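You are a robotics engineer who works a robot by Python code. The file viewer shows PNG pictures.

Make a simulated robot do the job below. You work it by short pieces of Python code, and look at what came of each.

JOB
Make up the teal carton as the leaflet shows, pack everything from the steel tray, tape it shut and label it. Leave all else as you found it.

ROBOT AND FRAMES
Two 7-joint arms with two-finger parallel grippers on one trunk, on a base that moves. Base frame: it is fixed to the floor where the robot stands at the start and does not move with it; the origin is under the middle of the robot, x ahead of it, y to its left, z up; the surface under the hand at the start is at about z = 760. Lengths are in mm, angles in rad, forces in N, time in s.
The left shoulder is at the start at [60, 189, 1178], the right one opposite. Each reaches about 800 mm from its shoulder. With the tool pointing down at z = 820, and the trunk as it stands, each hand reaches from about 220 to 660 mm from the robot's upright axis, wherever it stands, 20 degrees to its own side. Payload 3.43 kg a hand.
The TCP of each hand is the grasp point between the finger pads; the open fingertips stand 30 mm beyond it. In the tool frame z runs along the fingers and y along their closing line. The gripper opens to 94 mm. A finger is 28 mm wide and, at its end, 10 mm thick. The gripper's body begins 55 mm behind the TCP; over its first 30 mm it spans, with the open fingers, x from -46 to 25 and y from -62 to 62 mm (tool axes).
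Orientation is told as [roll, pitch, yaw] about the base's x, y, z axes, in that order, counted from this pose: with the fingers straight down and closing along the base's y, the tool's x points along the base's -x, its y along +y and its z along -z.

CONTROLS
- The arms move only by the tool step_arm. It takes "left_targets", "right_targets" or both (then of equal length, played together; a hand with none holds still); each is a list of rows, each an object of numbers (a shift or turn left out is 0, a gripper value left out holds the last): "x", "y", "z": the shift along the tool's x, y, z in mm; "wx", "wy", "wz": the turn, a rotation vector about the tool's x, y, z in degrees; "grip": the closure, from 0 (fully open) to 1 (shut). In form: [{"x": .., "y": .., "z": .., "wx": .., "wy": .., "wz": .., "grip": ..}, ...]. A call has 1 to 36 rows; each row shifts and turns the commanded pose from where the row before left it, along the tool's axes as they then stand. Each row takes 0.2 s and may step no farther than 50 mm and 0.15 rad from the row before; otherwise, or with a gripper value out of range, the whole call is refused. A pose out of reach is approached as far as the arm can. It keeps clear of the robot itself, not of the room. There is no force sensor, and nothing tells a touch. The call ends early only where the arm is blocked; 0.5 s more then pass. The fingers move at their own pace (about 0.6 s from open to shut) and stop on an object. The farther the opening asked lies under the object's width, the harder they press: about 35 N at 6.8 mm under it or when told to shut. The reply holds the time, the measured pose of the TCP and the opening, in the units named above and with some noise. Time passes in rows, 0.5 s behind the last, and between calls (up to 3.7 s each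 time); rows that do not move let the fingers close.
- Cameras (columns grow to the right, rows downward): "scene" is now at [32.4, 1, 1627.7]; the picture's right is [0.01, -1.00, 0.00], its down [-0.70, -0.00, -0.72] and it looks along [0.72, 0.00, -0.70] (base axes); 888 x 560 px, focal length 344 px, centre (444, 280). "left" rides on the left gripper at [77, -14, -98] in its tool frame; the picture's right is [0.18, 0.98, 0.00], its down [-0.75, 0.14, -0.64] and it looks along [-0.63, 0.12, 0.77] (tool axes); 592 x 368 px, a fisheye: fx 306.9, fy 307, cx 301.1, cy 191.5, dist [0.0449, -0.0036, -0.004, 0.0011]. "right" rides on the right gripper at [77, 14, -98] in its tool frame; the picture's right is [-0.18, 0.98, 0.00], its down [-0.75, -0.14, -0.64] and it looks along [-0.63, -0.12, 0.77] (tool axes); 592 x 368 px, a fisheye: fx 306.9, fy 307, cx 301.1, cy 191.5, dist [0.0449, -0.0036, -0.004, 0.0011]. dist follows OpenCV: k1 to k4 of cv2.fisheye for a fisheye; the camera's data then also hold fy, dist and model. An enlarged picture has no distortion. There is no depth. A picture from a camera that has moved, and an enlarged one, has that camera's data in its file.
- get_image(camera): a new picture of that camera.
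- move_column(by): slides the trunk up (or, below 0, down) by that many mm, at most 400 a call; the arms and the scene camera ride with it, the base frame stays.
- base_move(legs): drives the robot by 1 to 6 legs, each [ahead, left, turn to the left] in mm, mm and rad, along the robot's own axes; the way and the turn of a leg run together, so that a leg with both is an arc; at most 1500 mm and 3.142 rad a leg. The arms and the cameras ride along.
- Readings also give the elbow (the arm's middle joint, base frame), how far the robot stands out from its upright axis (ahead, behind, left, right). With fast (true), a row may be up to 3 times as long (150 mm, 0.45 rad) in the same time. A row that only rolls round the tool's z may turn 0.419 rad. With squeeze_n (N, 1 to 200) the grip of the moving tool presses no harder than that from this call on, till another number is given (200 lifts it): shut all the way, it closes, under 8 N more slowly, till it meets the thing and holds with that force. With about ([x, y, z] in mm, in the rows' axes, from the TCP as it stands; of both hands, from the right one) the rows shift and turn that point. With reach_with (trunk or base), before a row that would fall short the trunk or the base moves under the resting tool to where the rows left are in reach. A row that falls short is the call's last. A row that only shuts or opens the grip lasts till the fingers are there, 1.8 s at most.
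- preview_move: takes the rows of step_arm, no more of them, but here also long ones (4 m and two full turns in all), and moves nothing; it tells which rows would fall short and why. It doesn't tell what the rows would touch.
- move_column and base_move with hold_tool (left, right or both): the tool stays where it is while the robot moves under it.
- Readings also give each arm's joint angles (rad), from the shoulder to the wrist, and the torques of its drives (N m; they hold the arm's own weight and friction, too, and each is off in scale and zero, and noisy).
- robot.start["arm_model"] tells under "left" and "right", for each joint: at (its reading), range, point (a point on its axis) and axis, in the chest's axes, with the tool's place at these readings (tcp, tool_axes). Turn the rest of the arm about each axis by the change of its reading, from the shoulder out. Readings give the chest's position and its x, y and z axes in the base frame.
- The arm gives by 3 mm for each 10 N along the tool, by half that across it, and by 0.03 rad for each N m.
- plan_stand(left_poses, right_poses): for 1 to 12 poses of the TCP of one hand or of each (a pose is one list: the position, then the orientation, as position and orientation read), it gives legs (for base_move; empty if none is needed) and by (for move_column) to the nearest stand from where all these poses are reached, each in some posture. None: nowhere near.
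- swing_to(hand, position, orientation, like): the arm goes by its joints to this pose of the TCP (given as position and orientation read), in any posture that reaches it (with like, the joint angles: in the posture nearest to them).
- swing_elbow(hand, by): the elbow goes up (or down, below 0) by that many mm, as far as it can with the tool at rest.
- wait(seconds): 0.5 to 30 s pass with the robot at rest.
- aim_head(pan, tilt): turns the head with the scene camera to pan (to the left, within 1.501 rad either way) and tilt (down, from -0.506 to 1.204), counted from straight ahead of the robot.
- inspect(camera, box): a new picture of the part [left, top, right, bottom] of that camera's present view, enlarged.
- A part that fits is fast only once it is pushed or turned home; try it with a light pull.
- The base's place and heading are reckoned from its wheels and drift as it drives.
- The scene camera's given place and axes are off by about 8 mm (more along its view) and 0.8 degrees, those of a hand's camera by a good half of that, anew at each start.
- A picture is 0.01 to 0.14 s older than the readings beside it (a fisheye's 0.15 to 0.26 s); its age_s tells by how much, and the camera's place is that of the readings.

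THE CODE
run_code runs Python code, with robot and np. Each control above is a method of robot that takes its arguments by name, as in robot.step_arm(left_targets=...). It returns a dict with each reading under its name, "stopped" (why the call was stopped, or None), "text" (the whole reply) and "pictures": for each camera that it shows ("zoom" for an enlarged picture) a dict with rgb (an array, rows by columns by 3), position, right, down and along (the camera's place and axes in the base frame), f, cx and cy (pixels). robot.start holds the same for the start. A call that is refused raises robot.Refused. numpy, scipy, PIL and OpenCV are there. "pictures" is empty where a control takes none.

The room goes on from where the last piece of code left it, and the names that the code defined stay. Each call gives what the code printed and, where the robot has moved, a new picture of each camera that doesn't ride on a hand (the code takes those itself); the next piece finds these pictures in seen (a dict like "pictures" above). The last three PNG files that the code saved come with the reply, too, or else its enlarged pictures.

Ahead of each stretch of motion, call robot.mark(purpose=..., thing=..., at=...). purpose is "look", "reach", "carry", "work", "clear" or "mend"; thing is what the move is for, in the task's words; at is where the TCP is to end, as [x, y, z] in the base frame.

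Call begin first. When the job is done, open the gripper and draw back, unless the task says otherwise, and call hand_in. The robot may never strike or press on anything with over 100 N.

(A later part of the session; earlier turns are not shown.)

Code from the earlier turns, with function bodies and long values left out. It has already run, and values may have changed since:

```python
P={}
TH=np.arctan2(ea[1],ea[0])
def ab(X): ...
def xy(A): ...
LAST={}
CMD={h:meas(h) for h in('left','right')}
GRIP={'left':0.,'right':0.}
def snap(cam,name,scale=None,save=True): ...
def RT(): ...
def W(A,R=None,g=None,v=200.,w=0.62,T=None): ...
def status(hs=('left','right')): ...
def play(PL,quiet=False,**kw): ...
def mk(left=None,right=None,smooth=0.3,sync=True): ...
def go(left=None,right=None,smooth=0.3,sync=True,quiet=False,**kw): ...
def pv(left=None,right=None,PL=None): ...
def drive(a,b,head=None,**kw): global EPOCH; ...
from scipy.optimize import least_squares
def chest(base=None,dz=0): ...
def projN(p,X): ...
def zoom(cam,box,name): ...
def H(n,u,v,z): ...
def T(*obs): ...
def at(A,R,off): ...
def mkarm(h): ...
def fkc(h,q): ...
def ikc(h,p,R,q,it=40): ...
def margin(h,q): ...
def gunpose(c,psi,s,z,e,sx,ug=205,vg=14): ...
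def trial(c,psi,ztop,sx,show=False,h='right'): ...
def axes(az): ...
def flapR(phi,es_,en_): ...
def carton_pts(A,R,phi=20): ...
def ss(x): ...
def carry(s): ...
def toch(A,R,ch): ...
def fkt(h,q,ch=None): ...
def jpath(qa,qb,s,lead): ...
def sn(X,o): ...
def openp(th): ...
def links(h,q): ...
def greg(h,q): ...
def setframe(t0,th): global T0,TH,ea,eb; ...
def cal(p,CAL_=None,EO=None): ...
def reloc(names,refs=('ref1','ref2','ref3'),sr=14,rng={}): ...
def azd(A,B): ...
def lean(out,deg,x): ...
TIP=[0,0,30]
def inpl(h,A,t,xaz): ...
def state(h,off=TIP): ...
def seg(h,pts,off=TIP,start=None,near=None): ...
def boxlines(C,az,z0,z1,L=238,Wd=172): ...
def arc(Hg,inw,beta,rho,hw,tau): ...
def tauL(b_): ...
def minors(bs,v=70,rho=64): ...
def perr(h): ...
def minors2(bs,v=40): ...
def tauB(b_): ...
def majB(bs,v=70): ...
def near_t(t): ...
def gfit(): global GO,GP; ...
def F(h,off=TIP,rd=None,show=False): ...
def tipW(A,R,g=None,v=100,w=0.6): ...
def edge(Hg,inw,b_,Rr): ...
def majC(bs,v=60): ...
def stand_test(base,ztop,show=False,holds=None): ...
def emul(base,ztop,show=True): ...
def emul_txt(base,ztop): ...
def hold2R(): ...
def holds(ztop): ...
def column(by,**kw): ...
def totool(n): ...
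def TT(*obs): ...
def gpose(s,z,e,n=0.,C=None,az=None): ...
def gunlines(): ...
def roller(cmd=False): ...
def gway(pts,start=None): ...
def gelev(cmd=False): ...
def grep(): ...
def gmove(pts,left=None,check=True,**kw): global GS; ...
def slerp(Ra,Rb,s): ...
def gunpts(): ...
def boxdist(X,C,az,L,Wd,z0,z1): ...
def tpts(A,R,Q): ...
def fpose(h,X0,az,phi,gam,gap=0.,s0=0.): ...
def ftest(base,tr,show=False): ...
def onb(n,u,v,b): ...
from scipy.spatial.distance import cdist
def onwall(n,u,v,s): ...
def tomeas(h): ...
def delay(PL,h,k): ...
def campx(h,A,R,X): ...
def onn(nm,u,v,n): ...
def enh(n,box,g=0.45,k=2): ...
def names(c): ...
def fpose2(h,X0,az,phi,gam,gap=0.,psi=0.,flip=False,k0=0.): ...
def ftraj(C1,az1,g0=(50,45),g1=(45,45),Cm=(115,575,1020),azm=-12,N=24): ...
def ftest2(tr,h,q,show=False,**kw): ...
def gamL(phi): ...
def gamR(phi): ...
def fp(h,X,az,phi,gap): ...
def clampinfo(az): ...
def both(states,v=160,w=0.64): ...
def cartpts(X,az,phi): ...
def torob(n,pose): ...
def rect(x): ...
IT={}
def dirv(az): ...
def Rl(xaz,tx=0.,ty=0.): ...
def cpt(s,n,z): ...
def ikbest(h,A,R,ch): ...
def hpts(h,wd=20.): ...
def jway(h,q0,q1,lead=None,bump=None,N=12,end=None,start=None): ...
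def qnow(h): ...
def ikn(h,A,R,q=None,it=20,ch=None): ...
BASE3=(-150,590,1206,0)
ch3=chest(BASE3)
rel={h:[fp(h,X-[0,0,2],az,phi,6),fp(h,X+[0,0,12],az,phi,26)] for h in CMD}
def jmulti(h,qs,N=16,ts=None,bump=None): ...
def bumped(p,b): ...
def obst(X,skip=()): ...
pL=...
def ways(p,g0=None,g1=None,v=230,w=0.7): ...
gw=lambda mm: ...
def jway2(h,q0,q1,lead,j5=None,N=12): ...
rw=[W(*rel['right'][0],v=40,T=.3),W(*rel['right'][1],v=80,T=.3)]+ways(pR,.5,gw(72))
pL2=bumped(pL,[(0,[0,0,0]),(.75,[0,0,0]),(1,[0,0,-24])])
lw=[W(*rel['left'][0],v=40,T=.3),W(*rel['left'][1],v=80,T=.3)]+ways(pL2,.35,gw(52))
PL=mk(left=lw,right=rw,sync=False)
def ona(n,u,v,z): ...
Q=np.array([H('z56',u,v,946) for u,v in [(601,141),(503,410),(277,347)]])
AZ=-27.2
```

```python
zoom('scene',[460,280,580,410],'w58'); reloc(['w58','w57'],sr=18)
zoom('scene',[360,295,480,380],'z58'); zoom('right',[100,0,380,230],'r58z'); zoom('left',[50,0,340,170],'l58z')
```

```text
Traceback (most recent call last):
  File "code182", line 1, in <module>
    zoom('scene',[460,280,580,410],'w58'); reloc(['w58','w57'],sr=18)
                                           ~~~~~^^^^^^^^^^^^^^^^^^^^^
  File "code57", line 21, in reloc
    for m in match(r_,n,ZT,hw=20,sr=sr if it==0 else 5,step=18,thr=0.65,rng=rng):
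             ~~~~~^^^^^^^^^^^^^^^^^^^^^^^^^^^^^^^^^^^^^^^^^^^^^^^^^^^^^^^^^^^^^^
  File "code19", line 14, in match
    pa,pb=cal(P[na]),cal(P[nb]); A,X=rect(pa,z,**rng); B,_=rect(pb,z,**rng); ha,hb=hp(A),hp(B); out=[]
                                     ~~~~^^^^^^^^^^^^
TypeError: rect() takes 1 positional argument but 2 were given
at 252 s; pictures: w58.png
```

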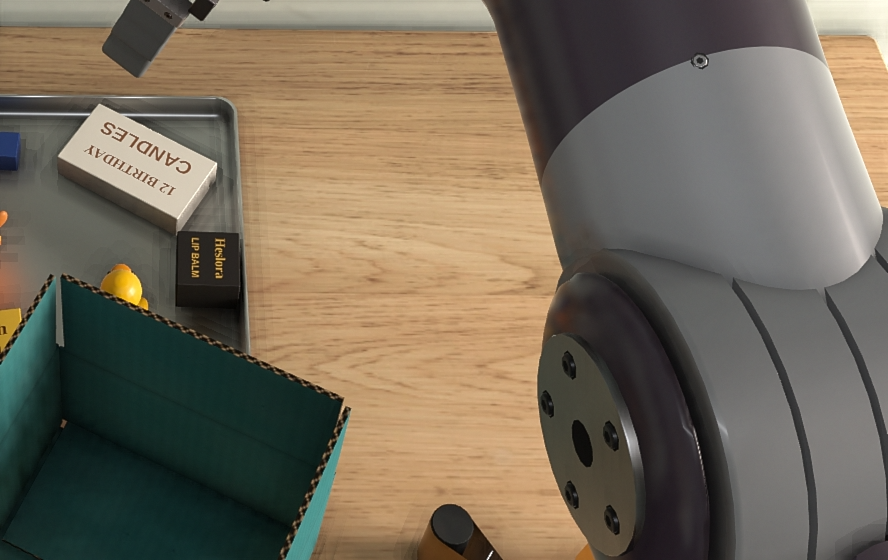

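```python
import linecache,ast
rectc=rect
srcs={k:''.join(v[2]) for k,v in linecache.cache.items() if str(k).startswith('code') and len(v)>2}
defs={}
for k in sorted(srcs,key=lambda s:int(s[4:])):
    try: t=ast.parse(srcs[k])
    except Exception: continue
    for nd in t.body:
        if isinstance(nd,ast.FunctionDef): defs.setdefault(nd.name,[]).append((k,ast.get_source_segment(srcs[k],nd)))
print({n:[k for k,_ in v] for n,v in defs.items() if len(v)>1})
old=[s for k,s in defs['rect'] if 'def rect(x)' not in s][-1]; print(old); exec(old)
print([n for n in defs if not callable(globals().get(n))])
reloc(['w58','w57'],sr=18)
zoom('scene',[360,295,480,380],'z58'); zoom('right',[100,0,380,230],'r58z'); zoom('left',[50,0,340,170],'l58z')
```

```text
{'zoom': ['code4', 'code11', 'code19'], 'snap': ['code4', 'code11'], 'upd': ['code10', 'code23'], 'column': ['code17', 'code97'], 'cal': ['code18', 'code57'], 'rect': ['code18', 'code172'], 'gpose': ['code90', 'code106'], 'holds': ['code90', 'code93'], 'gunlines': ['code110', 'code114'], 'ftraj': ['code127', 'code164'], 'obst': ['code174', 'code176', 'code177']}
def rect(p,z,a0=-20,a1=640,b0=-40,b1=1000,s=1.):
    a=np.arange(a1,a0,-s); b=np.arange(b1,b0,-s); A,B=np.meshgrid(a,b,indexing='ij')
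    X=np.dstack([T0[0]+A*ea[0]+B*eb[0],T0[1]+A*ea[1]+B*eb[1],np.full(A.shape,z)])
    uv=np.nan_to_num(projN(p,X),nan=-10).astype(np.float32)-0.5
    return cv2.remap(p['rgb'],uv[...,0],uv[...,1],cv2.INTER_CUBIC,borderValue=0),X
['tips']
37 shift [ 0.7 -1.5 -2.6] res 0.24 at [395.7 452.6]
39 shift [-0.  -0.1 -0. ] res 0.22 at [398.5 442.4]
at 252 s; pictures: z58.png, r58z.png, l58z.png
```

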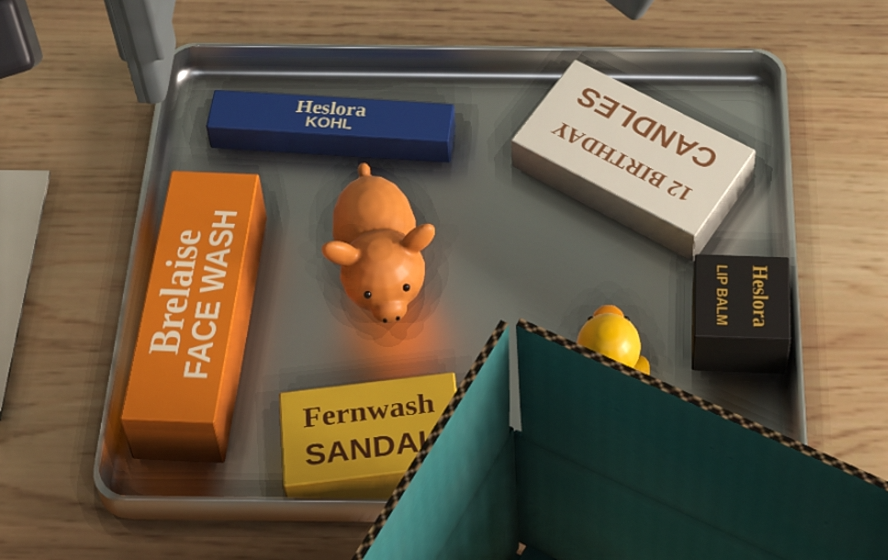

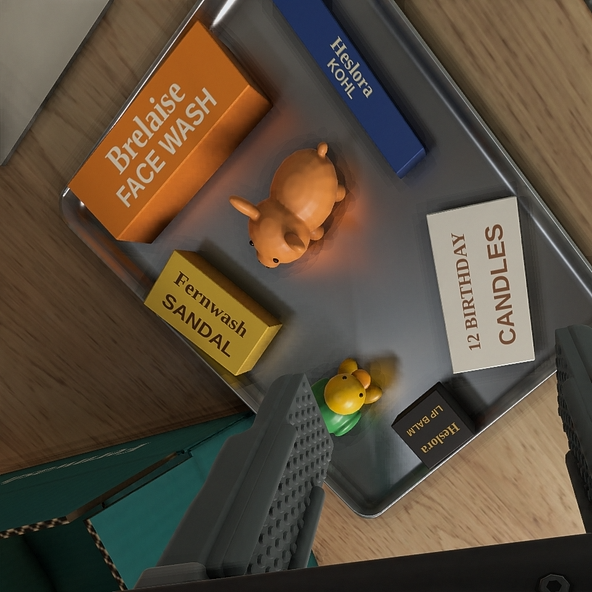

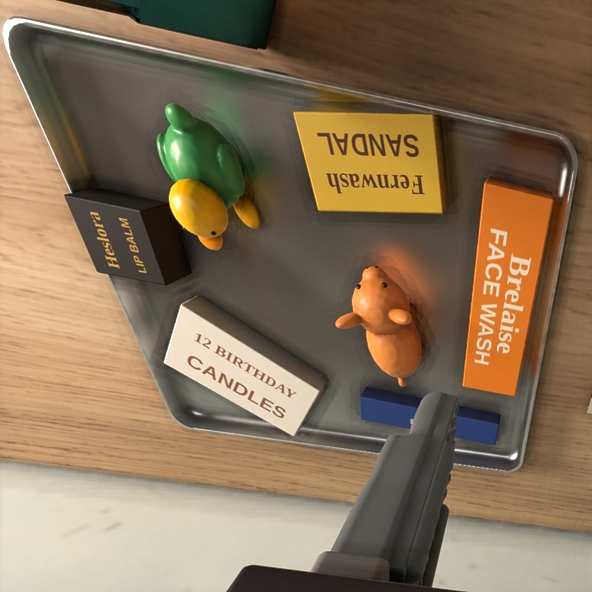

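```python
OBS={'wash':[('z58',[(171,171),(258,173),(213,424),(122,421)]),('r58z',[(197,20),(250,84),(118,240),(69,186)]),('l58z',[(516,395),(463,387),(485,180),(553,196)])],
'kohl':[('z58',[(213,91),(454,103),(449,135),(207,122)]),('r58z',[None,(420,151),(400,177),None]),('l58z',[(497,444),(361,418),(361,397),(498,424)])],
'candles':[('z58',[(576,60),(755,151),(695,236),(512,141)]),('r58z',[(517,197),(534,361),(453,372),(426,213)]),('l58z',[(293,435),(165,364),(181,305),(319,391)])],
'balm':[('z58',[(697,254),(789,257),(789,340),(694,336)]),('r58z',[(436,386),(475,433),(430,469),(391,423)]),('l58z',[(165,285),(97,271),(65,195),(139,210)])],
'sandal':[('z58',[(280,393),(454,373),None,(284,487)]),('r58z',[(174,252),(269,326),(236,374),(145,304)]),('l58z',[(443,213),(318,211),(293,113),(434,114)])]}
for k in OBS:
    def f(x):
        C_=rectc(x); o=[]
        for nm,uv in OBS[k]:
            p=cal(P[nm])
            for c,u in zip(C_,uv):
                if u: o+=list((projN(p,xy(c))-u)*np.linalg.norm(xy(c)-p['position'])/p['f'])
        return np.array(o)
    s=least_squares(f,IT[k],loss='soft_l1'); IT[k]=s.x; print(k,s.x.round(1).tolist(),np.abs(s.fun).max().round(1),np.sqrt((s.fun**2).mean()).round(1))
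print('pig tail',T(('z58',365,170),('r58z',323,149),('l58z',402,382)),'snout',T(('z58',391,319),('r58z',272,264),('l58z',372,269)))
print('pig ears',T(('z58',341,253),('r58z',245,207),('l58z',400,316)),T(('z58',419,237),('r58z',295,242),('l58z',349,321)))
print('pig body',T(('z58',375,213),('r58z',304,190),('l58z',394,345)),'head',T(('z58',384,275),('r58z',279,236),('l58z',380,302)))
print('duck head',T(('z58',609,343),('r58z',346,392),('l58z',198,208)),'body',T(('r58z',331,406),('l58z',201,163)),'beak',T(('z58',608,311),('r58z',363,378),('l58z',211,241)))
print('duck tail',[H('l58z',176,114,z) for z in(785,795)],'wings',[H('l58z',u,v,782) for u,v in[(158,143),(243,178)]])
print('rim',T(('z58',180,47),('l58z',520,468)),T(('z58',784,55),('l58z',178,424)),T(('z58',98,500),('l58z',573,135),('r58z',63,200)),T(('l58z',7,22),('r58z',372,518)))
print('carton',[H('w57',u,v,946).round(1).tolist() for u,v in [(383,62),(649,183),(160,434)]])
```

```text
wash [376.7, 763.7, 802.1, -2.0, 124.8, 38.8] 1.8 0.7
kohl [483.5, 713.6, 785.4, -3.4, 18.7, 113.8] 2.8 1.0
candles [465.4, 571.7, 788.5, -31.8, 55.0, 98.0] 2.0 0.8
balm [380.5, 524.8, 796.2, -2.0, 41.0, 40.5] 2.3 0.9
sandal [317.7, 682.7, 792.8, 8.6, 42.6, 73.8] 1.3 0.7
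pig tail (array([446. , 694.3, 794.7]), [0.7, 0.4, 0.5]) snout (array([373.2, 676.6, 786.4]), [1.3, 0.7, 0.6])
pig ears (array([391.1, 699.4, 811.6]), [0.6, 0.8, 0.4]) (array([399.5, 666.3, 811.8]), [0.8, 0.9, 0.4])
pig body (array([421.4, 688.4, 792.9]), [1.8, 0.1, 1.9]) head (array([390.9, 681.6, 793.5]), [0.1, 0.1, 0.1])
duck head (array([353.8, 583.1, 800. ]), [0.3, 1.1, 0.9]) body (array([333.8, 583.8, 786.1]), [0.7, 0.7]) beak (array([369.9, 583.2, 798.9]), [0.3, 0.4, 0.4])
duck tail [array([313.3, 576.4, 785. ]), array([312.3, 582.5, 795. ])] wings [array([328.3, 559.6, 782. ]), array([337.4, 603.1, 782. ])]
rim (array([552.6, 798.3, 743. ]), [1.4, 1.4]) (array([524.5, 498.3, 780.5]), [0.7, 0.7]) (array([291.5, 795.2, 777.8]), [0.6, 4.8, 5.4]) (array([290.8, 500.2, 777.4]), [0.0, 0.0])
carton [[278.4, 621.3, 946.0], [200.9, 467.4, 946.0], [64.5, 726.2, 946.0]]
at 252 s; pictures: none, as the robot has not moved
```

```python
CC=np.array([133.0,596.8,0]); AZ=-27.0; es,en=axes(AZ)
def shell(X):
    D=X-CC; ds=np.abs(D@es)-120.3; dn=np.abs(D@en)-85.7
    out=np.hypot(np.maximum(ds,0),np.maximum(dn,0)); ins=-np.maximum(ds,dn); d2=np.where((ds<0)&(dn<0),ins,out)-2
    return np.hypot(np.maximum(d2,0),np.maximum(X[:,2]-948,0)).min()
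def dense(Q,k=3):
    return Q
def hp2(h,wd):
    Q=hpts(h,wd); 
    ex=[[r*np.cos(t),r*np.sin(t),z] for t in np.arange(16)*np.pi/8 for r,z in((42,-118),(43,-145),(46,-175))]
    return np.vstack([Q,ex])
def itempts(k,R,A):
    x=IT[k]; C_=np.array(rectc(x)); X=np.vstack([C_,C_*[1,1,0]+[0,0,764],(C_+np.roll(C_,1,0))/2*[1,1,0]+[0,0,764]]); return (X-A)@(RT().T@R)
def chk(h,rows,wd,extra=None,show=True):
    q=qnow(h); o=[];qs=[]
    for p,R,g in rows:
        A=ab(p); Q=hp2(h,wd); Q=Q if extra is None else np.vstack([Q,extra]); X=tpts(A,R,Q); o.append(int(shell(X))); q=ikn(h,A,R,q,8); qs.append(q.copy())
    qs=np.array(qs)
    if show: print(h,'shell',o); print('  j5',qs[:,4].round(1).tolist()); print('  j6',qs[:,5].round(2).tolist(),'j7',qs[[0,-1],6].round(2).tolist())
    return min(o)
def tp(A,R): return at(np.array(A,float),R,TIP)
def yawway(h,pts,v=230,w=0.7):
    "pts: (tip point, xaz, tx, ty, grip, speed); interpolated in these terms"
    out=[]; s0=HS[h]
    for A,xz,tx,ty,g,vv in pts:
        s1=np.r_[A,xz,tx,ty,g]; n=int(max(1,np.linalg.norm(s1[:3]-s0[:3])/25,abs(s1[3]-s0[3])/12))
        for k in np.arange(1,n+1)/n:
            u=s0+(s1-s0)*k; R=Rl(*u[3:6]); out.append(W(tp(u[:3],R),R,g=u[6],v=vv or v,w=w))
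        s0=s1
    return out,s0
def hstate(h,near):
    A,R=tomeas(h); M=RT().T@R; up=-M[:,2]/-M[2,2]; y=M[:,1]
    f=lambda u:(Rl(*u)-R).ravel(); s=least_squares(f,[near,0,0]).x; return np.r_[A+30*M[:,2],s,GRIP[h]]
HS={'right':hstate('right',58),'left':hstate('left',178)}; print(HS)
x=IT['candles']; Gc=np.r_[x[:2],774.5]
w,s=yawway('right',[(Gc+[-4,-3,55],58.2,-20,0,gw(70),180),(Gc,58.2,-20,0,gw(70),90)])
PL=mk(right=w); chk('right',PL['right'],70); pv(PL=PL)
```

```text
{'right': array([436.5, 562. , 980.6,  58.3, -20. ,  -0.1,   0.2]), 'left': array([362.3, 782.8, 979.1, 178.2,   2.9,   0.3,   0.4])}
right shell [117, 116, 110, 111, 115, 117, 117, 118, 118]
  j5 [0.5, 0.5, 0.5, 0.5, 0.5, 0.5, 0.5, 0.5, 0.5]
  j6 [0.62, 0.59, 0.57, 0.56, 0.56, 0.57, 0.58, 0.59, 0.6] j7 [1.97, 1.97]
rows 9 every row is in reach
at 252 s; pictures: scene
```

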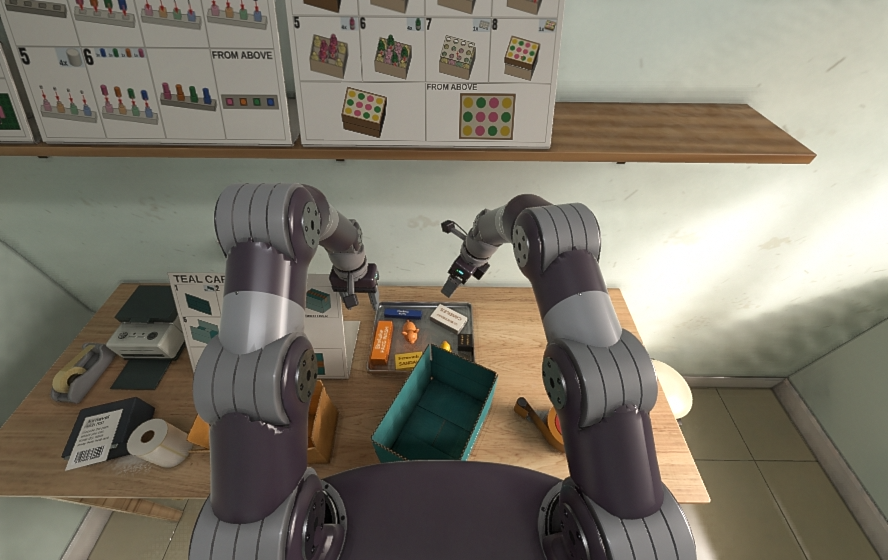

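```python
Gc=np.r_[IT['candles'][:2],773.5]; Gw=np.r_[IT['wash'][:2],784.5]
w,s=yawway('right',[(Gc+[-4,-3,55],58.2,-15,0,gw(70),180),(Gc,58.2,-15,0,gw(70),90)])
w2,s2=yawway('left',[(Gw+[0,0,55],178,0,0,gw(52),180),(Gw,178,0,0,gw(52),90)])
PL=mk(left=w2,right=w); pv(PL=PL)
robot.mark(purpose='reach',thing='candles box and face wash box in the steel tray',at=[float(v) for v in PL['right'][-1][0]])
play(PL); HS['right']=s; HS['left']=s2; print(LAST['chest position'])
snap('left','l59',save=False); snap('left','l59'); snap('right','r59')
```

```text
rows 9 every row is in reach
L [378.1 765.1 813.7] err [ 1.4  1.5 -0.8] rot [ 0.3 -0.3  0.3] w 52.5 q [-0.03, 1.33, 0.04, 1.27, -0.01, 0.49, 0.0] tq [-0.31, -17.17, -8.31, -3.29, 0.09, -0.13, -0.01]
R [459.9 563.9 802.1] err [-1.5 -1.2 -0.4] rot [-0.  -0.3 -0. ] w 70.2 q [-0.22, 1.66, -0.04, 0.67, 0.29, 0.69, 2.14] tq [-0.8, -15.17, -9.94, -4.35, 0.14, -0.22, 0.0]
[84.1, 136.8, 1209.5]
at 255 s; pictures: scene, l59.png, r59.png
```

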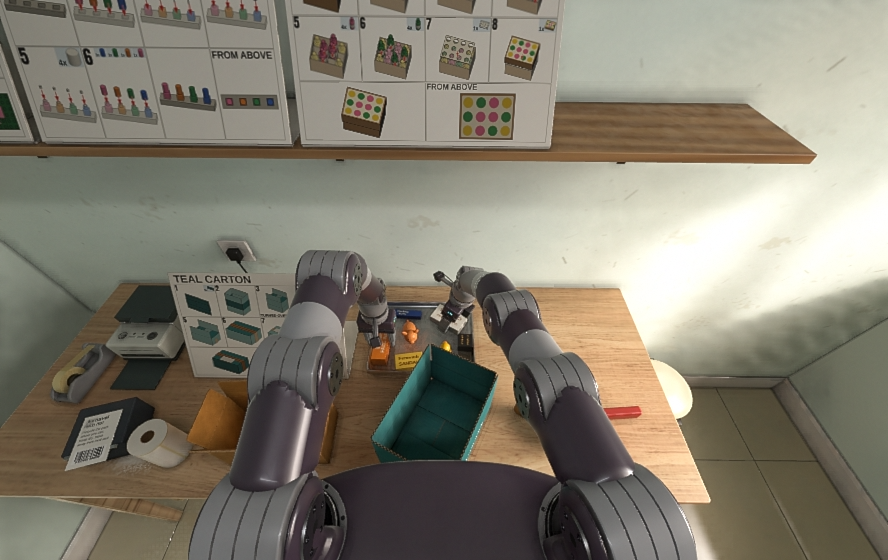

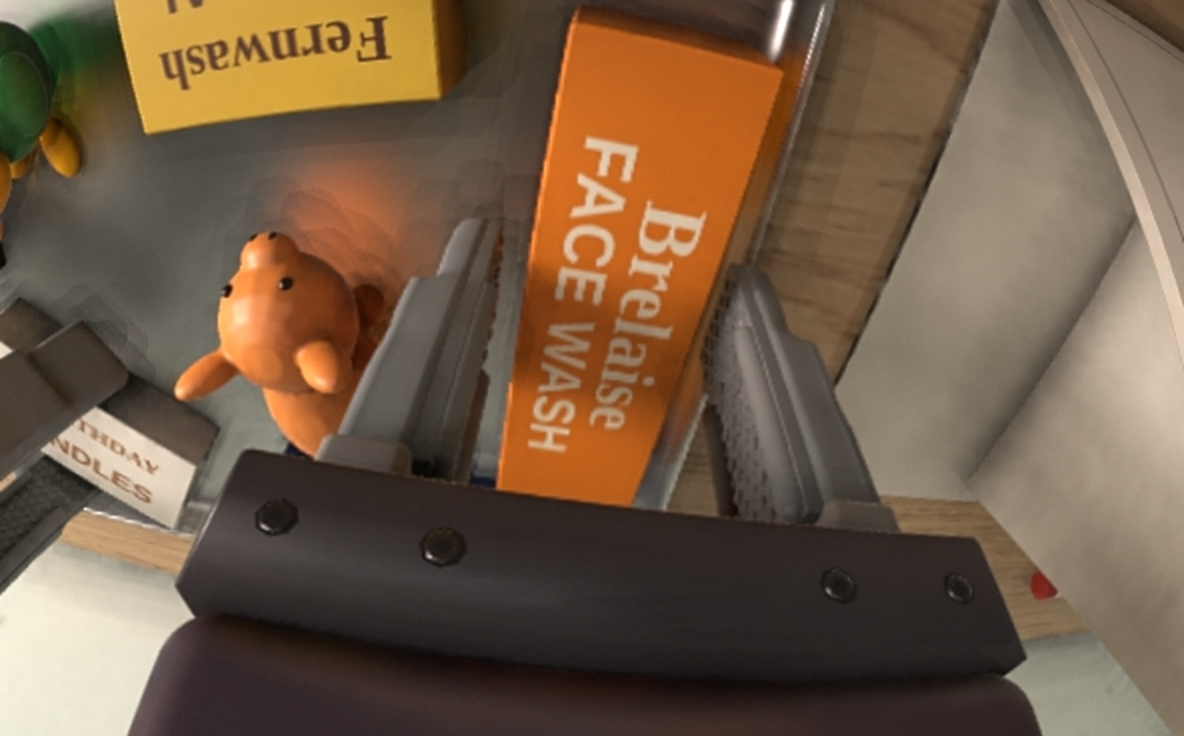

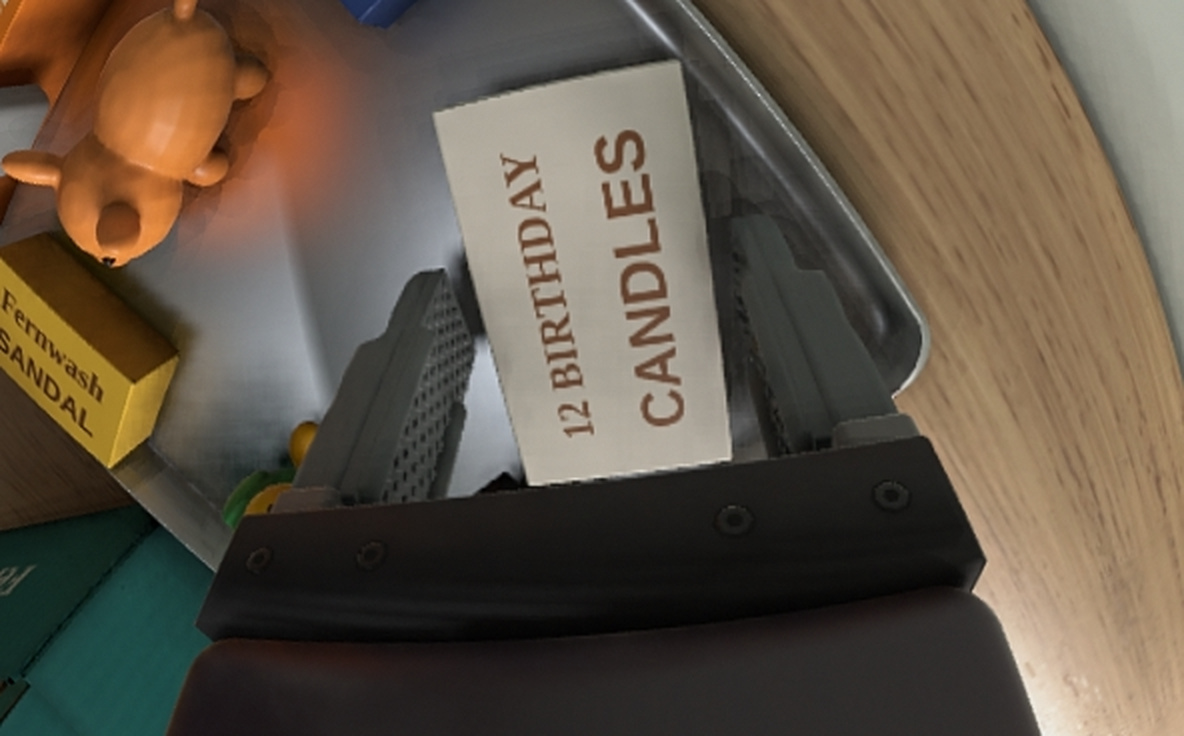

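```python
go(left=[W(None,None,g=1.0,T=0.2)],right=[W(None,None,g=1.0,T=0.2)],smooth=0.0,squeeze_n=14)
HS['left'][6]=1; HS['right'][6]=1
EX={'right':itempts('candles',CMD['right'][1],tomeas('right')[0]),'left':itempts('wash',CMD['left'][1],tomeas('left')[0])}
Pc=cpt(58,-32,784)
w,s=yawway('right',[(Gc+[-6,-2,50],60,-15,0,1,130),([345,552,985],108,-8,-4,1,230),(Pc*[1,1,0]+[0,0,990],153,-3,-12,1,230),(Pc+[0,0,120],153,-3,-12,1,200),(Pc+[0,0,22],153,0,-12,1,150),(Pc,153,0,-12,1,50)])
PL=mk(right=w); chk('right',PL['right'],55,EX['right']); pv(PL=PL)
```

```text
L [377.3 765.4 814.3] err [ 0.6  1.8 -0.2] rot [ 0.1 -0.1  0.3] w 38.9 q [-0.03, 1.33, 0.04, 1.27, -0.01, 0.49, 0.01] tq [-0.86, -17.27, -8.16, -3.21, 0.0, -0.16, 0.04]
R [459.8 566.  802.5] err [-1.5  0.8  0. ] rot [-0.   0.  -0.1] w 54.9 q [-0.22, 1.67, -0.05, 0.66, 0.29, 0.7, 2.15] tq [-0.72, -14.94, -10.04, -4.55, 0.19, -0.29, 0.0]
right shell [118, 117, 113, 101, 90, 86, 67, 47, 33, 24, 18, 29, 28, 36, 21, 10, 10, 8, 8, 8, 8, 8, 8]
  j5 [0.3, 0.3, 0.3, 0.3, 0.3, 0.3, 0.2, 0.2, 0.2, 0.1, 0.1, 0.0, -0.0, -0.1, -0.1, -0.1, -0.2, -0.2, -0.3, -0.4, -0.4, -0.4, -0.4]
  j6 [0.71, 0.68, 0.68, 0.7, 0.74, 0.78, 0.82, 0.86, 0.87, 0.85, 0.82, 0.78, 0.74, 0.69, 0.62, 0.52, 0.44, 0.38, 0.32, 0.29, 0.27, 0.27, 0.26] j7 [2.14, 1.45]
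rows 23 every row is in reach
at 256 s; pictures: scene
```

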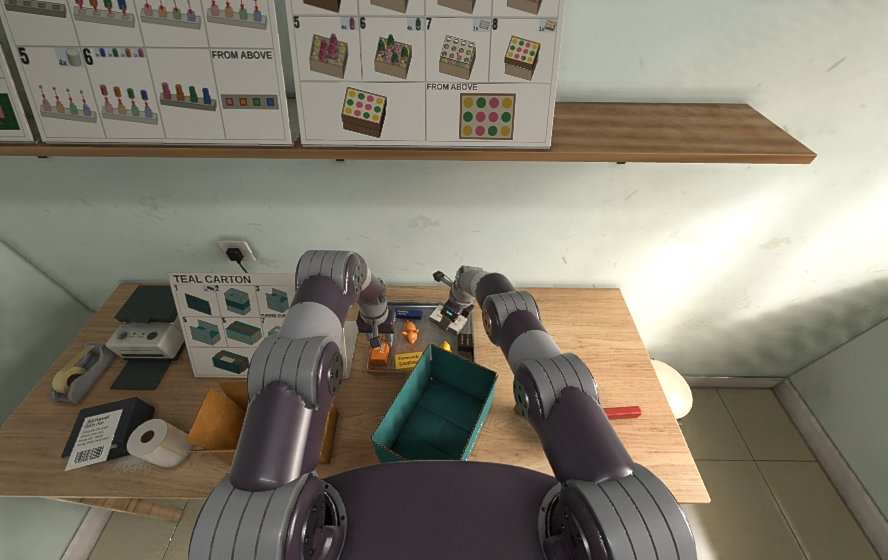

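```python
robot.mark(purpose='carry',thing='candles box into the teal carton',at=[float(v) for v in PL['right'][-1][0]])
Fa=F('right'); play(PL); HS['right']=s; print(F('right')-Fa)
snap('right','r60',save=False); snap('right','r60'); zoom('scene',[350,320,530,470],'z60')
```

```text
R [171.  547.8 815.7] err [-2.   0.3  2.4] rot [0.2 0.1 0.1] w 55.0 q [-0.57, 0.97, 0.49, 1.63, -0.41, 0.26, 1.44] tq [-1.66, -9.49, -5.8, -1.51, 0.11, -0.42, 0.12]
[ 0.5 -3.   6.6]
at 261 s; pictures: scene, r60.png, z60.png
```

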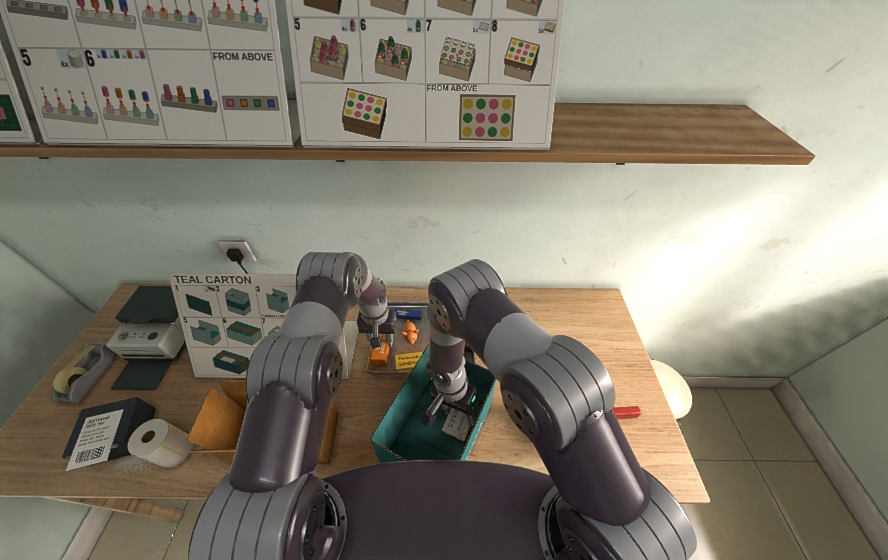

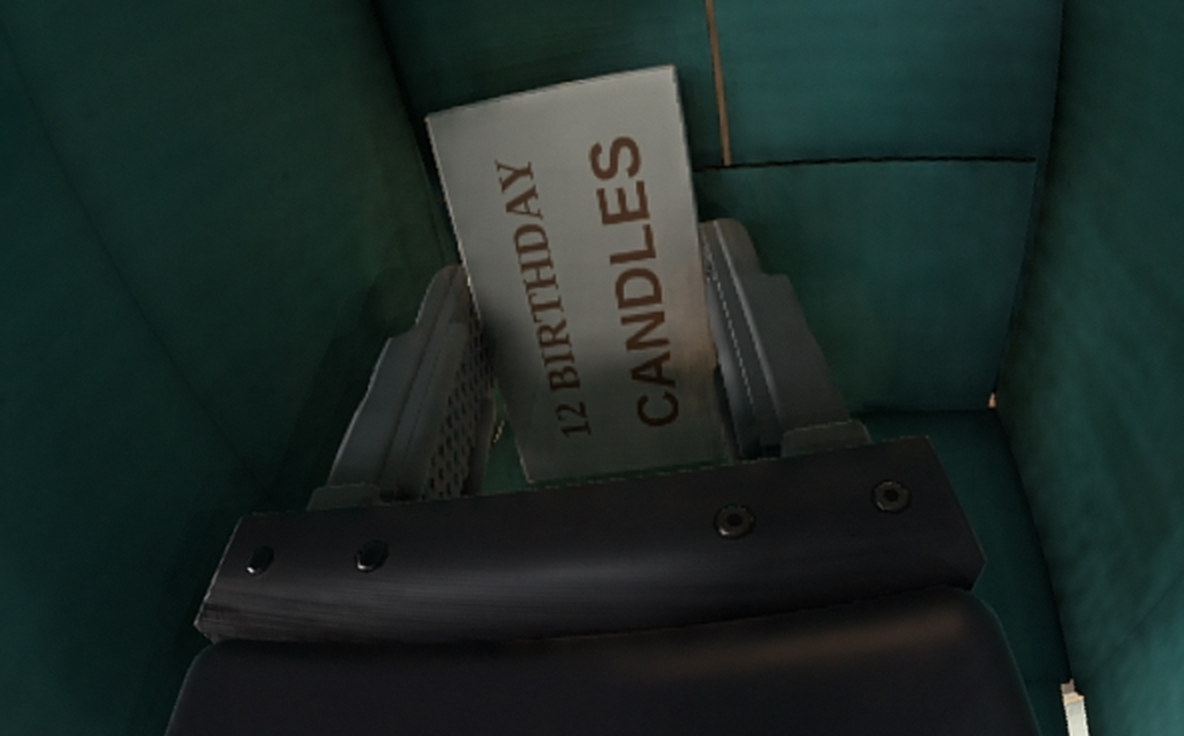

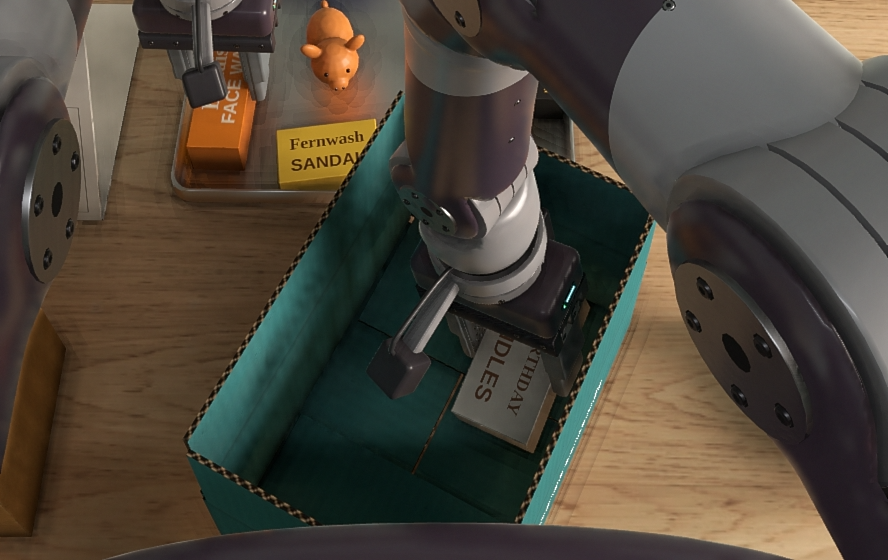

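```python
def seq(h,parts):
    "parts: list of waypoint lists played one after another, each smoothed by itself"
    old=(CMD[h],GRIP[h]); rows=[]
    for w,sm in parts:
        r=mk(**{h:w},smooth=sm)[h]; rows+=r; CMD[h]=(r[-1][0],r[-1][1]); GRIP[h]=r[-1][2]
    CMD[h],GRIP[h]=old; return rows
def yw(h,pts):
    w,s=yawway(h,pts); HS[h]=s; return w
def opn(h,mm,T=0.6): HS[h][6]=gw(mm); return [W(None,None,g=gw(mm),T=T)]
def armpts(h,q):
    _,_,J,_=fkc(h,q); ch=chest(); J=np.array([ab(ch[1]@j+ch[0]) for j in J]); return np.vstack([np.linspace(J[i],J[j],6) for i,j in((1,2),(2,3),(3,5))])
def gapLR(PL):
    q={h:qnow(h) for h in PL}; o=[]
    for i in range(len(PL['left'])):
        X={};Ar={}
        for h in PL:
            p,R,g=PL[h][i]; q[h]=ikn(h,ab(p),R,q[h],6); X[h]=tpts(ab(p),R,hp2(h,60)); Ar[h]=armpts(h,q[h])
        o.append(int(min(cdist(X['left'],X['right']).min(),cdist(X['left'],Ar['right']).min()-55,cdist(X['right'],Ar['left']).min()-55,cdist(Ar['left'],Ar['right']).min()-110)))
    return o
HS0={h:HS[h].copy() for h in HS}
Gb=np.r_[IT['balm'][:2],774]
rr=seq('right',[(opn('right',63),0.0),(yw('right',[(Pc+[0,0,40],153,0,-12,gw(63),120),(Pc*[1,1,0]+[0,0,972],153,0,-12,gw(63),230),([300,520,985],112,-6,-3,gw(56),230),(Gb+[-8,0,150],88,0,0,gw(56),230),(Gb+[0,0,50],88,0,0,gw(56),200),(Gb,88,0,0,gw(56),90)]),0.3)])
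Pw=cpt(50,42,793.5)
ll=seq('left',[(yw('left',[(Gw+[0,0,50],178,0,0,1,120),([345,735,1000],170,3,6,1,230),(Pw*[1,1,0]+[0,0,1003],153,0,18,1,200),(Pw+[0,0,120],153,0,18,1,200),(Pw+[0,0,22],153,0,18,1,150),(Pw,153,0,18,1,50)]),0.3)])
PL=delay({'left':ll,'right':rr},'left',9)
chk('right',PL['right'],63); chk('left',PL['left'],39,EX['left']); print(gapLR(PL)); pv(PL=PL)
```

```text
right shell [8, 8, 8, 8, 8, 8, 8, 11, 29, 24, 23, 28, 37, 41, 43, 50, 62, 73, 61, 62, 64, 64, 64, 64, 64, 64, 64, 64, 64]
  j5 [-0.4, -0.4, -0.4, -0.4, -0.4, -0.3, -0.3, -0.2, -0.2, -0.1, -0.0, 0.0, 0.1, 0.1, 0.1, 0.1, 0.0, 0.0, -0.0, -0.0, -0.0, -0.0, -0.0, -0.0, -0.0, -0.0, -0.0, -0.0, -0.0]
  j6 [0.27, 0.27, 0.27, 0.27, 0.29, 0.33, 0.4, 0.49, 0.57, 0.61, 0.64, 0.67, 0.69, 0.71, 0.7, 0.68, 0.68, 0.67, 0.64, 0.61, 0.6, 0.59, 0.59, 0.59, 0.59, 0.59, 0.59, 0.59, 0.59] j7 [1.45, 1.86]
left shell [102, 102, 102, 102, 102, 102, 102, 102, 102, 102, 102, 102, 93, 99, 101, 86, 59, 34, 29, 28, 10, 5, 5, 5, 5, 5, 5, 5, 5]
  j5 [-0.0, -0.0, -0.0, -0.0, -0.0, -0.0, -0.0, -0.0, -0.0, -0.0, -0.0, -0.0, -0.1, -0.1, -0.2, -0.2, -0.3, -0.4, -0.5, -0.5, -0.6, -0.7, -0.8, -0.9, -0.9, -1.0, -1.0, -1.1, -1.1]
  j6 [0.5, 0.5, 0.5, 0.5, 0.5, 0.5, 0.5, 0.5, 0.5, 0.51, 0.52, 0.53, 0.53, 0.56, 0.6, 0.61, 0.58, 0.57, 0.57, 0.59, 0.57, 0.49, 0.44, 0.4, 0.38, 0.36, 0.36, 0.35, 0.35] j7 [-0.0, 1.29]
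[97, 97, 97, 98, 97, 97, 89, 80, 78, 90, 104, 113, 100, 86, 66, 34, 42, 24, 2, -15, -21, -12, -8, -4, 0, 0, 1, 3, 4]
rows 29 left hand would fall short: row 21 (row 21: the arm would meet the other arm; short by 12.0 mm and 0.017 rad; the last pose is in reach with the trunk moved by -550.0 mm; with reach_with the robot looks for a place from which the rows are in reach)
at 261 s; pictures: scene
```

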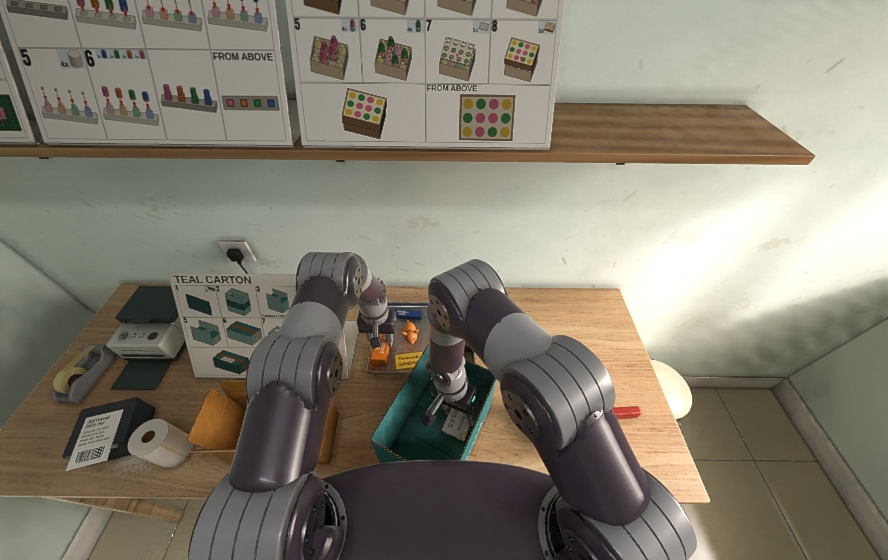

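```python
for h in HS: HS[h]=HS0[h].copy()
WR=np.array([345.,385,935])
rr=seq('right',[(opn('right',63),0.0),(yw('right',[(Pc+[0,0,40],153,0,-12,gw(63),120),(Pc*[1,1,0]+[0,0,975],153,0,-12,gw(63),230),([270,450,985],115,-6,-3,gw(56),230),(WR,88,0,0,gw(56),230)]),0.3)])
Pw=cpt(48,39.5,793.5)
ll=seq('left',[(yw('left',[(Gw+[0,0,50],178,0,0,1,120),([345,735,1000],170,3,6,1,230),(Pw*[1,1,0]+[0,0,1003],153,0,17,1,200),(Pw+[0,0,120],153,0,17,1,200),(Pw+[0,0,22],153,0,17,1,150),(Pw,153,0,17,1,50)]),0.3)])
PL=delay({'left':ll,'right':rr},'left',7)
chk('right',PL['right'],63); chk('left',PL['left'],39,EX['left']); print(gapLR(PL)); pv(PL=PL)
```

```text
right shell [8, 8, 8, 8, 8, 8, 8, 11, 32, 23, 26, 37, 41, 50, 64, 86, 105, 114, 114, 114, 114, 114, 114, 114, 114, 114, 114, 114]
  j5 [-0.4, -0.4, -0.4, -0.4, -0.4, -0.3, -0.3, -0.2, -0.2, -0.1, -0.0, 0.0, 0.1, 0.1, 0.1, 0.1, 0.0, 0.0, 0.0, 0.0, 0.0, 0.0, 0.0, 0.0, 0.0, 0.0, 0.0, 0.0]
  j6 [0.27, 0.27, 0.27, 0.27, 0.29, 0.33, 0.41, 0.5, 0.57, 0.59, 0.6, 0.61, 0.62, 0.62, 0.59, 0.58, 0.57, 0.58, 0.58, 0.58, 0.58, 0.58, 0.58, 0.58, 0.58, 0.58, 0.58, 0.58] j7 [1.45, 1.57]
left shell [102, 102, 102, 102, 102, 102, 102, 102, 102, 102, 94, 96, 104, 92, 68, 43, 28, 30, 24, 7, 7, 7, 7, 7, 7, 7, 7, 7]
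  j5 [-0.0, -0.0, -0.0, -0.0, -0.0, -0.0, -0.0, -0.0, -0.0, -0.0, -0.1, -0.1, -0.1, -0.2, -0.3, -0.3, -0.4, -0.5, -0.5, -0.6, -0.7, -0.8, -0.9, -1.0, -1.0, -1.0, -1.0, -1.1]
  j6 [0.5, 0.5, 0.5, 0.5, 0.5, 0.5, 0.5, 0.51, 0.52, 0.53, 0.53, 0.55, 0.59, 0.61, 0.59, 0.57, 0.56, 0.57, 0.58, 0.53, 0.46, 0.41, 0.38, 0.36, 0.34, 0.34, 0.33, 0.33] j7 [-0.0, 1.29]
[97, 97, 97, 98, 97, 97, 89, 80, 87, 109, 131, 148, 138, 130, 109, 106, 115, 94, 80, 89, 94, 95, 94, 93, 93, 94, 95, 96]
rows 28 every row is in reach
at 261 s; pictures: scene
```

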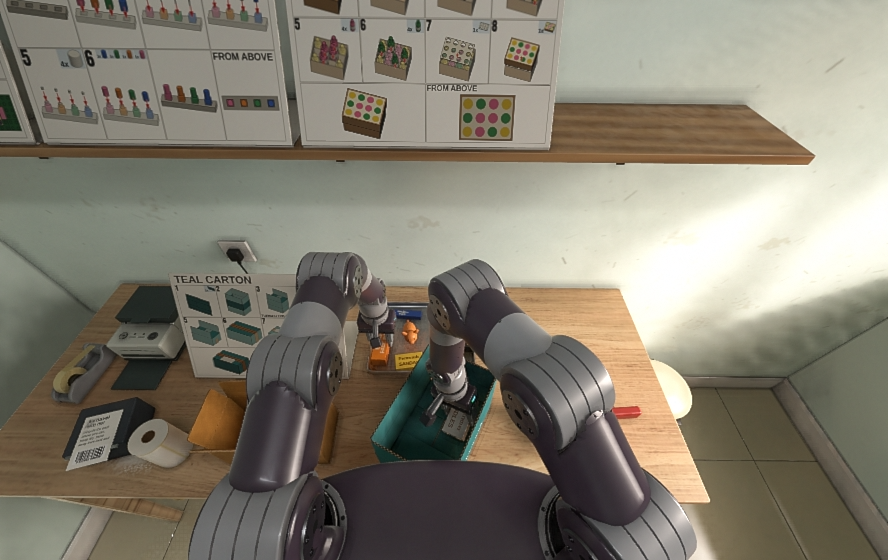

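```python
robot.mark(purpose='carry',thing='face wash box into the teal carton',at=[float(v) for v in PL['left'][-1][0]])
Fa=F('left'); play(PL); print(F('left')-Fa)
snap('left','l61',save=False); snap('left','l61'); zoom('scene',[350,320,530,470],'z61')
```

```text
L [191.1 604.9 821.2] err [ 1.4  2.5 -1. ] rot [ 0.  -0.1 -0.2] w 38.9 q [-0.71, 0.89, 0.64, 1.51, -1.04, 0.34, 1.26] tq [-0.14, -14.14, -6.55, -1.13, -0.01, 0.33, 0.04]
R [343.  385.8 965.7] err [-2.   0.8  0.7] rot [0.  0.2 0.1] w 56.8 q [0.03, 0.77, 0.24, 1.55, -0.01, 0.58, 1.58] tq [-0.76, -12.01, -8.9, -3.51, 0.01, 0.03, 0.03]
[-0.3 -0.3  1.8]
at 268 s; pictures: scene, l61.png, z61.png
```

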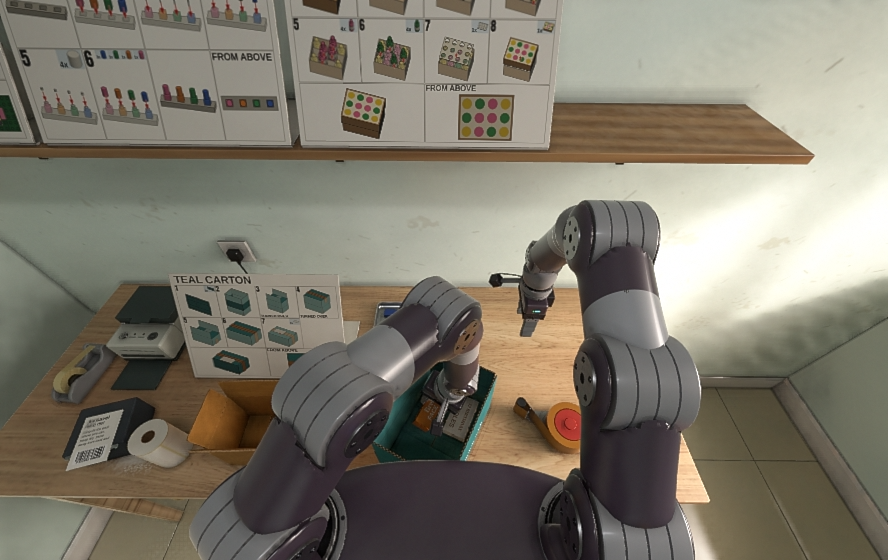

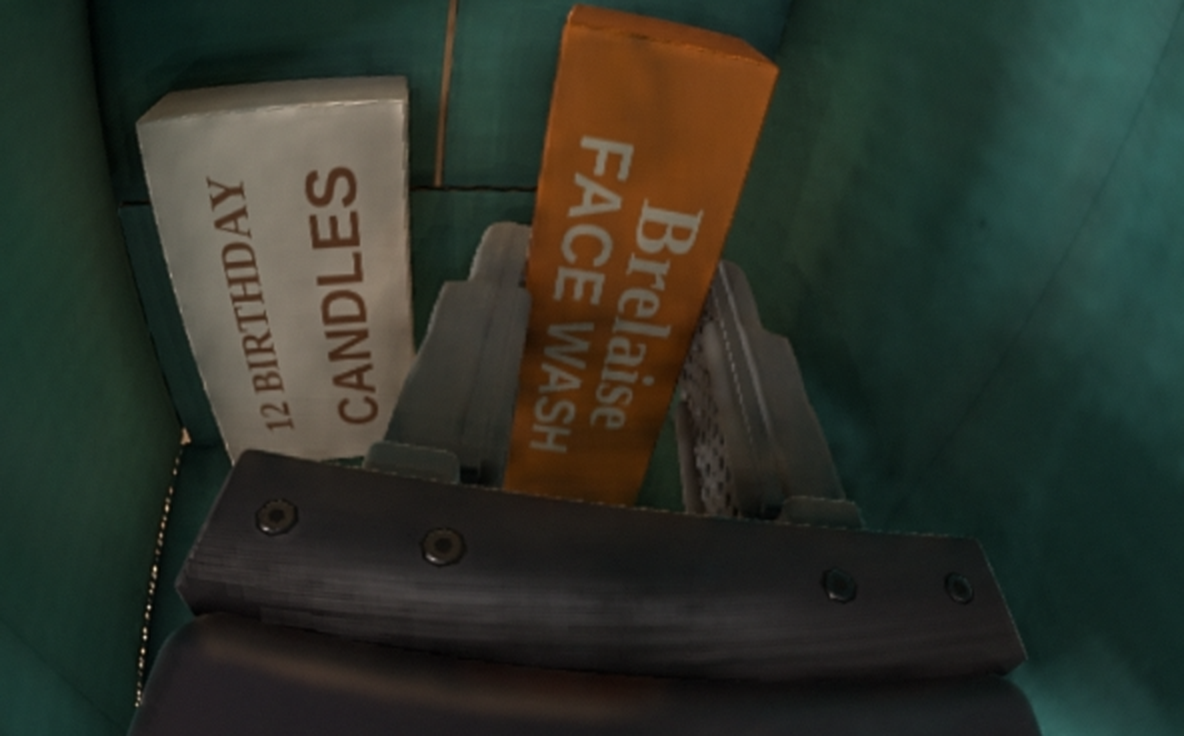

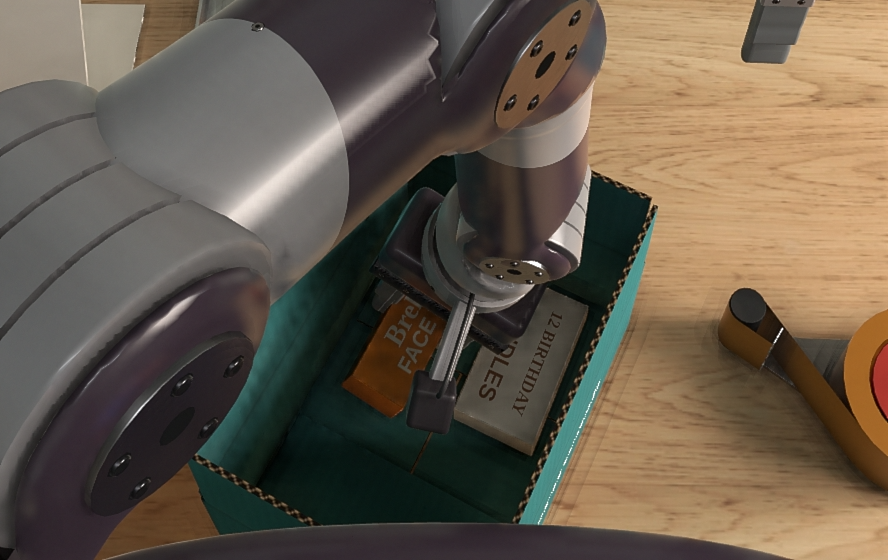

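```python
print('candles',[sn(H('z61',u,v,790),CC).round(0).tolist() for u,v in [(588,305),(535,437)]],[sn(H('l61',u/2,v/2,790),CC).round(0).tolist() for u,v in [(137,125),(407,99),(232,465)]])
HS0={h:HS[h].copy() for h in HS}
Gk=np.r_[IT['kohl'][:2],774.5]+12*dirv(86.6)
ll=seq('left',[(yw('left',[(Pw-[0,0,1.5],153,0,17,gw(54),2.5)]),0.0),(yw('left',[(Pw+[0,0,40],153,0,17,gw(54),120),(Pw*[1,1,0]+[0,0,977],153,0,17,gw(50),230),([330,680,985],118,0,14,gw(40),230),(Gk+[-22,0,130],86.6,0,12,gw(34),230),(Gk+[-8,0,45],86.6,0,12,gw(34),200),(Gk,86.6,0,12,gw(34),80)]),0.3)])
rr=seq('right',[(yw('right',[(Gb+[-8,-10,110],88,0,0,gw(56),200),(Gb+[0,0,50],88,0,0,gw(56),160),(Gb,88,0,0,gw(56),90)]),0.3)])
PL=delay({'left':ll,'right':rr},'right',len(ll)-len(rr))
chk('left',PL['left'],54); print(gapLR(PL)); pv(PL=PL)
```

```text
candles [[108.0, -58.0, 790.0], [14.0, -62.0, 790.0]] [[10.0, -62.0, 790.0], [6.0, -7.0, 790.0], [107.0, -59.0, 790.0]]
left shell [8, 8, 8, 8, 8, 8, 8, 12, 34, 38, 25, 26, 42, 62, 87, 102, 125, 134, 136, 138, 140, 142, 143]
  j5 [-1.0, -1.0, -1.0, -1.0, -1.0, -0.9, -0.8, -0.7, -0.6, -0.6, -0.6, -0.6, -0.5, -0.4, -0.2, -0.1, -0.0, -0.0, -0.0, -0.0, -0.0, -0.0, -0.0]
  j6 [0.34, 0.34, 0.34, 0.34, 0.35, 0.37, 0.42, 0.48, 0.52, 0.49, 0.45, 0.42, 0.4, 0.39, 0.4, 0.44, 0.51, 0.54, 0.54, 0.55, 0.57, 0.6, 0.61] j7 [1.25, -1.53]
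[100, 100, 100, 98, 96, 98, 98, 96, 90, 98, 112, 128, 136, 135, 117, 100, 81, 68, 63, 61, 61, 62, 62]
rows 23 every row is in reach
at 268 s; pictures: scene
```

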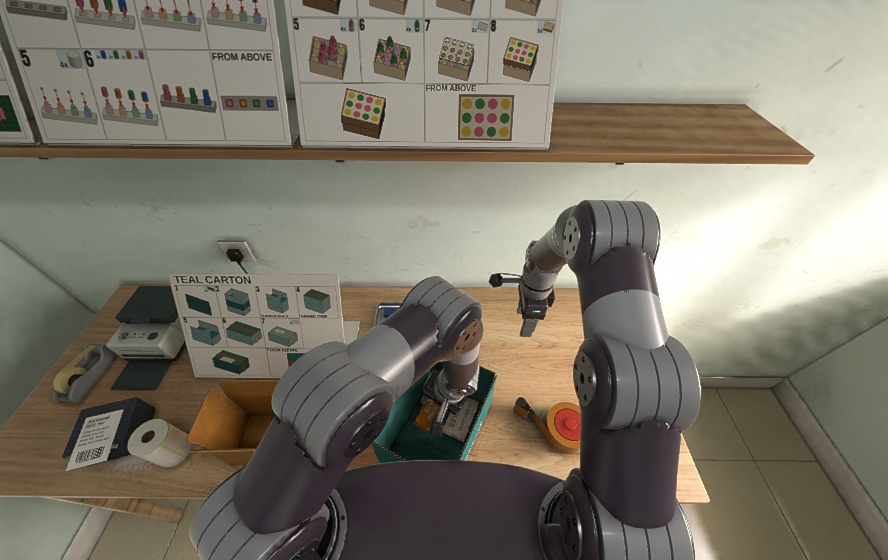

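```python
o=[obst(tpts(ab(p),R,hp2('left',40)),skip=('teal','tray','table')) for p,R,g in PL['left']]; print(min(o))
if min(o)[0]>12:
    robot.mark(purpose='reach',thing='kohl box and lip balm in the steel tray',at=[float(v) for v in PL['left'][-1][0]])
    play(PL)
    snap('left','l62',save=False); snap('left','l62'); snap('right','r62'); zoom('scene',[350,320,530,470],'z62')
```

```text
(18, 'leaf')
L [478.7 728.7 804.6] err [0.8 2.8 0.8] rot [0.  0.  0.1] w 35.2 q [-0.09, 1.62, -0.06, 0.78, -0.01, 0.59, -1.53] tq [-0.78, -18.96, -9.19, -4.4, -0.03, -0.37, 0.04]
R [378.6 525.2 806.5] err [-1.8  0.4  2.5] rot [ 0.   0.  -0.1] w 56.8 q [-0.26, 1.34, 0.19, 1.03, -0.0, 0.57, 1.87] tq [-0.65, -13.77, -9.18, -3.51, 0.03, 0.06, -0.02]
at 274 s; pictures: scene, l62.png, r62.png, z62.png
```

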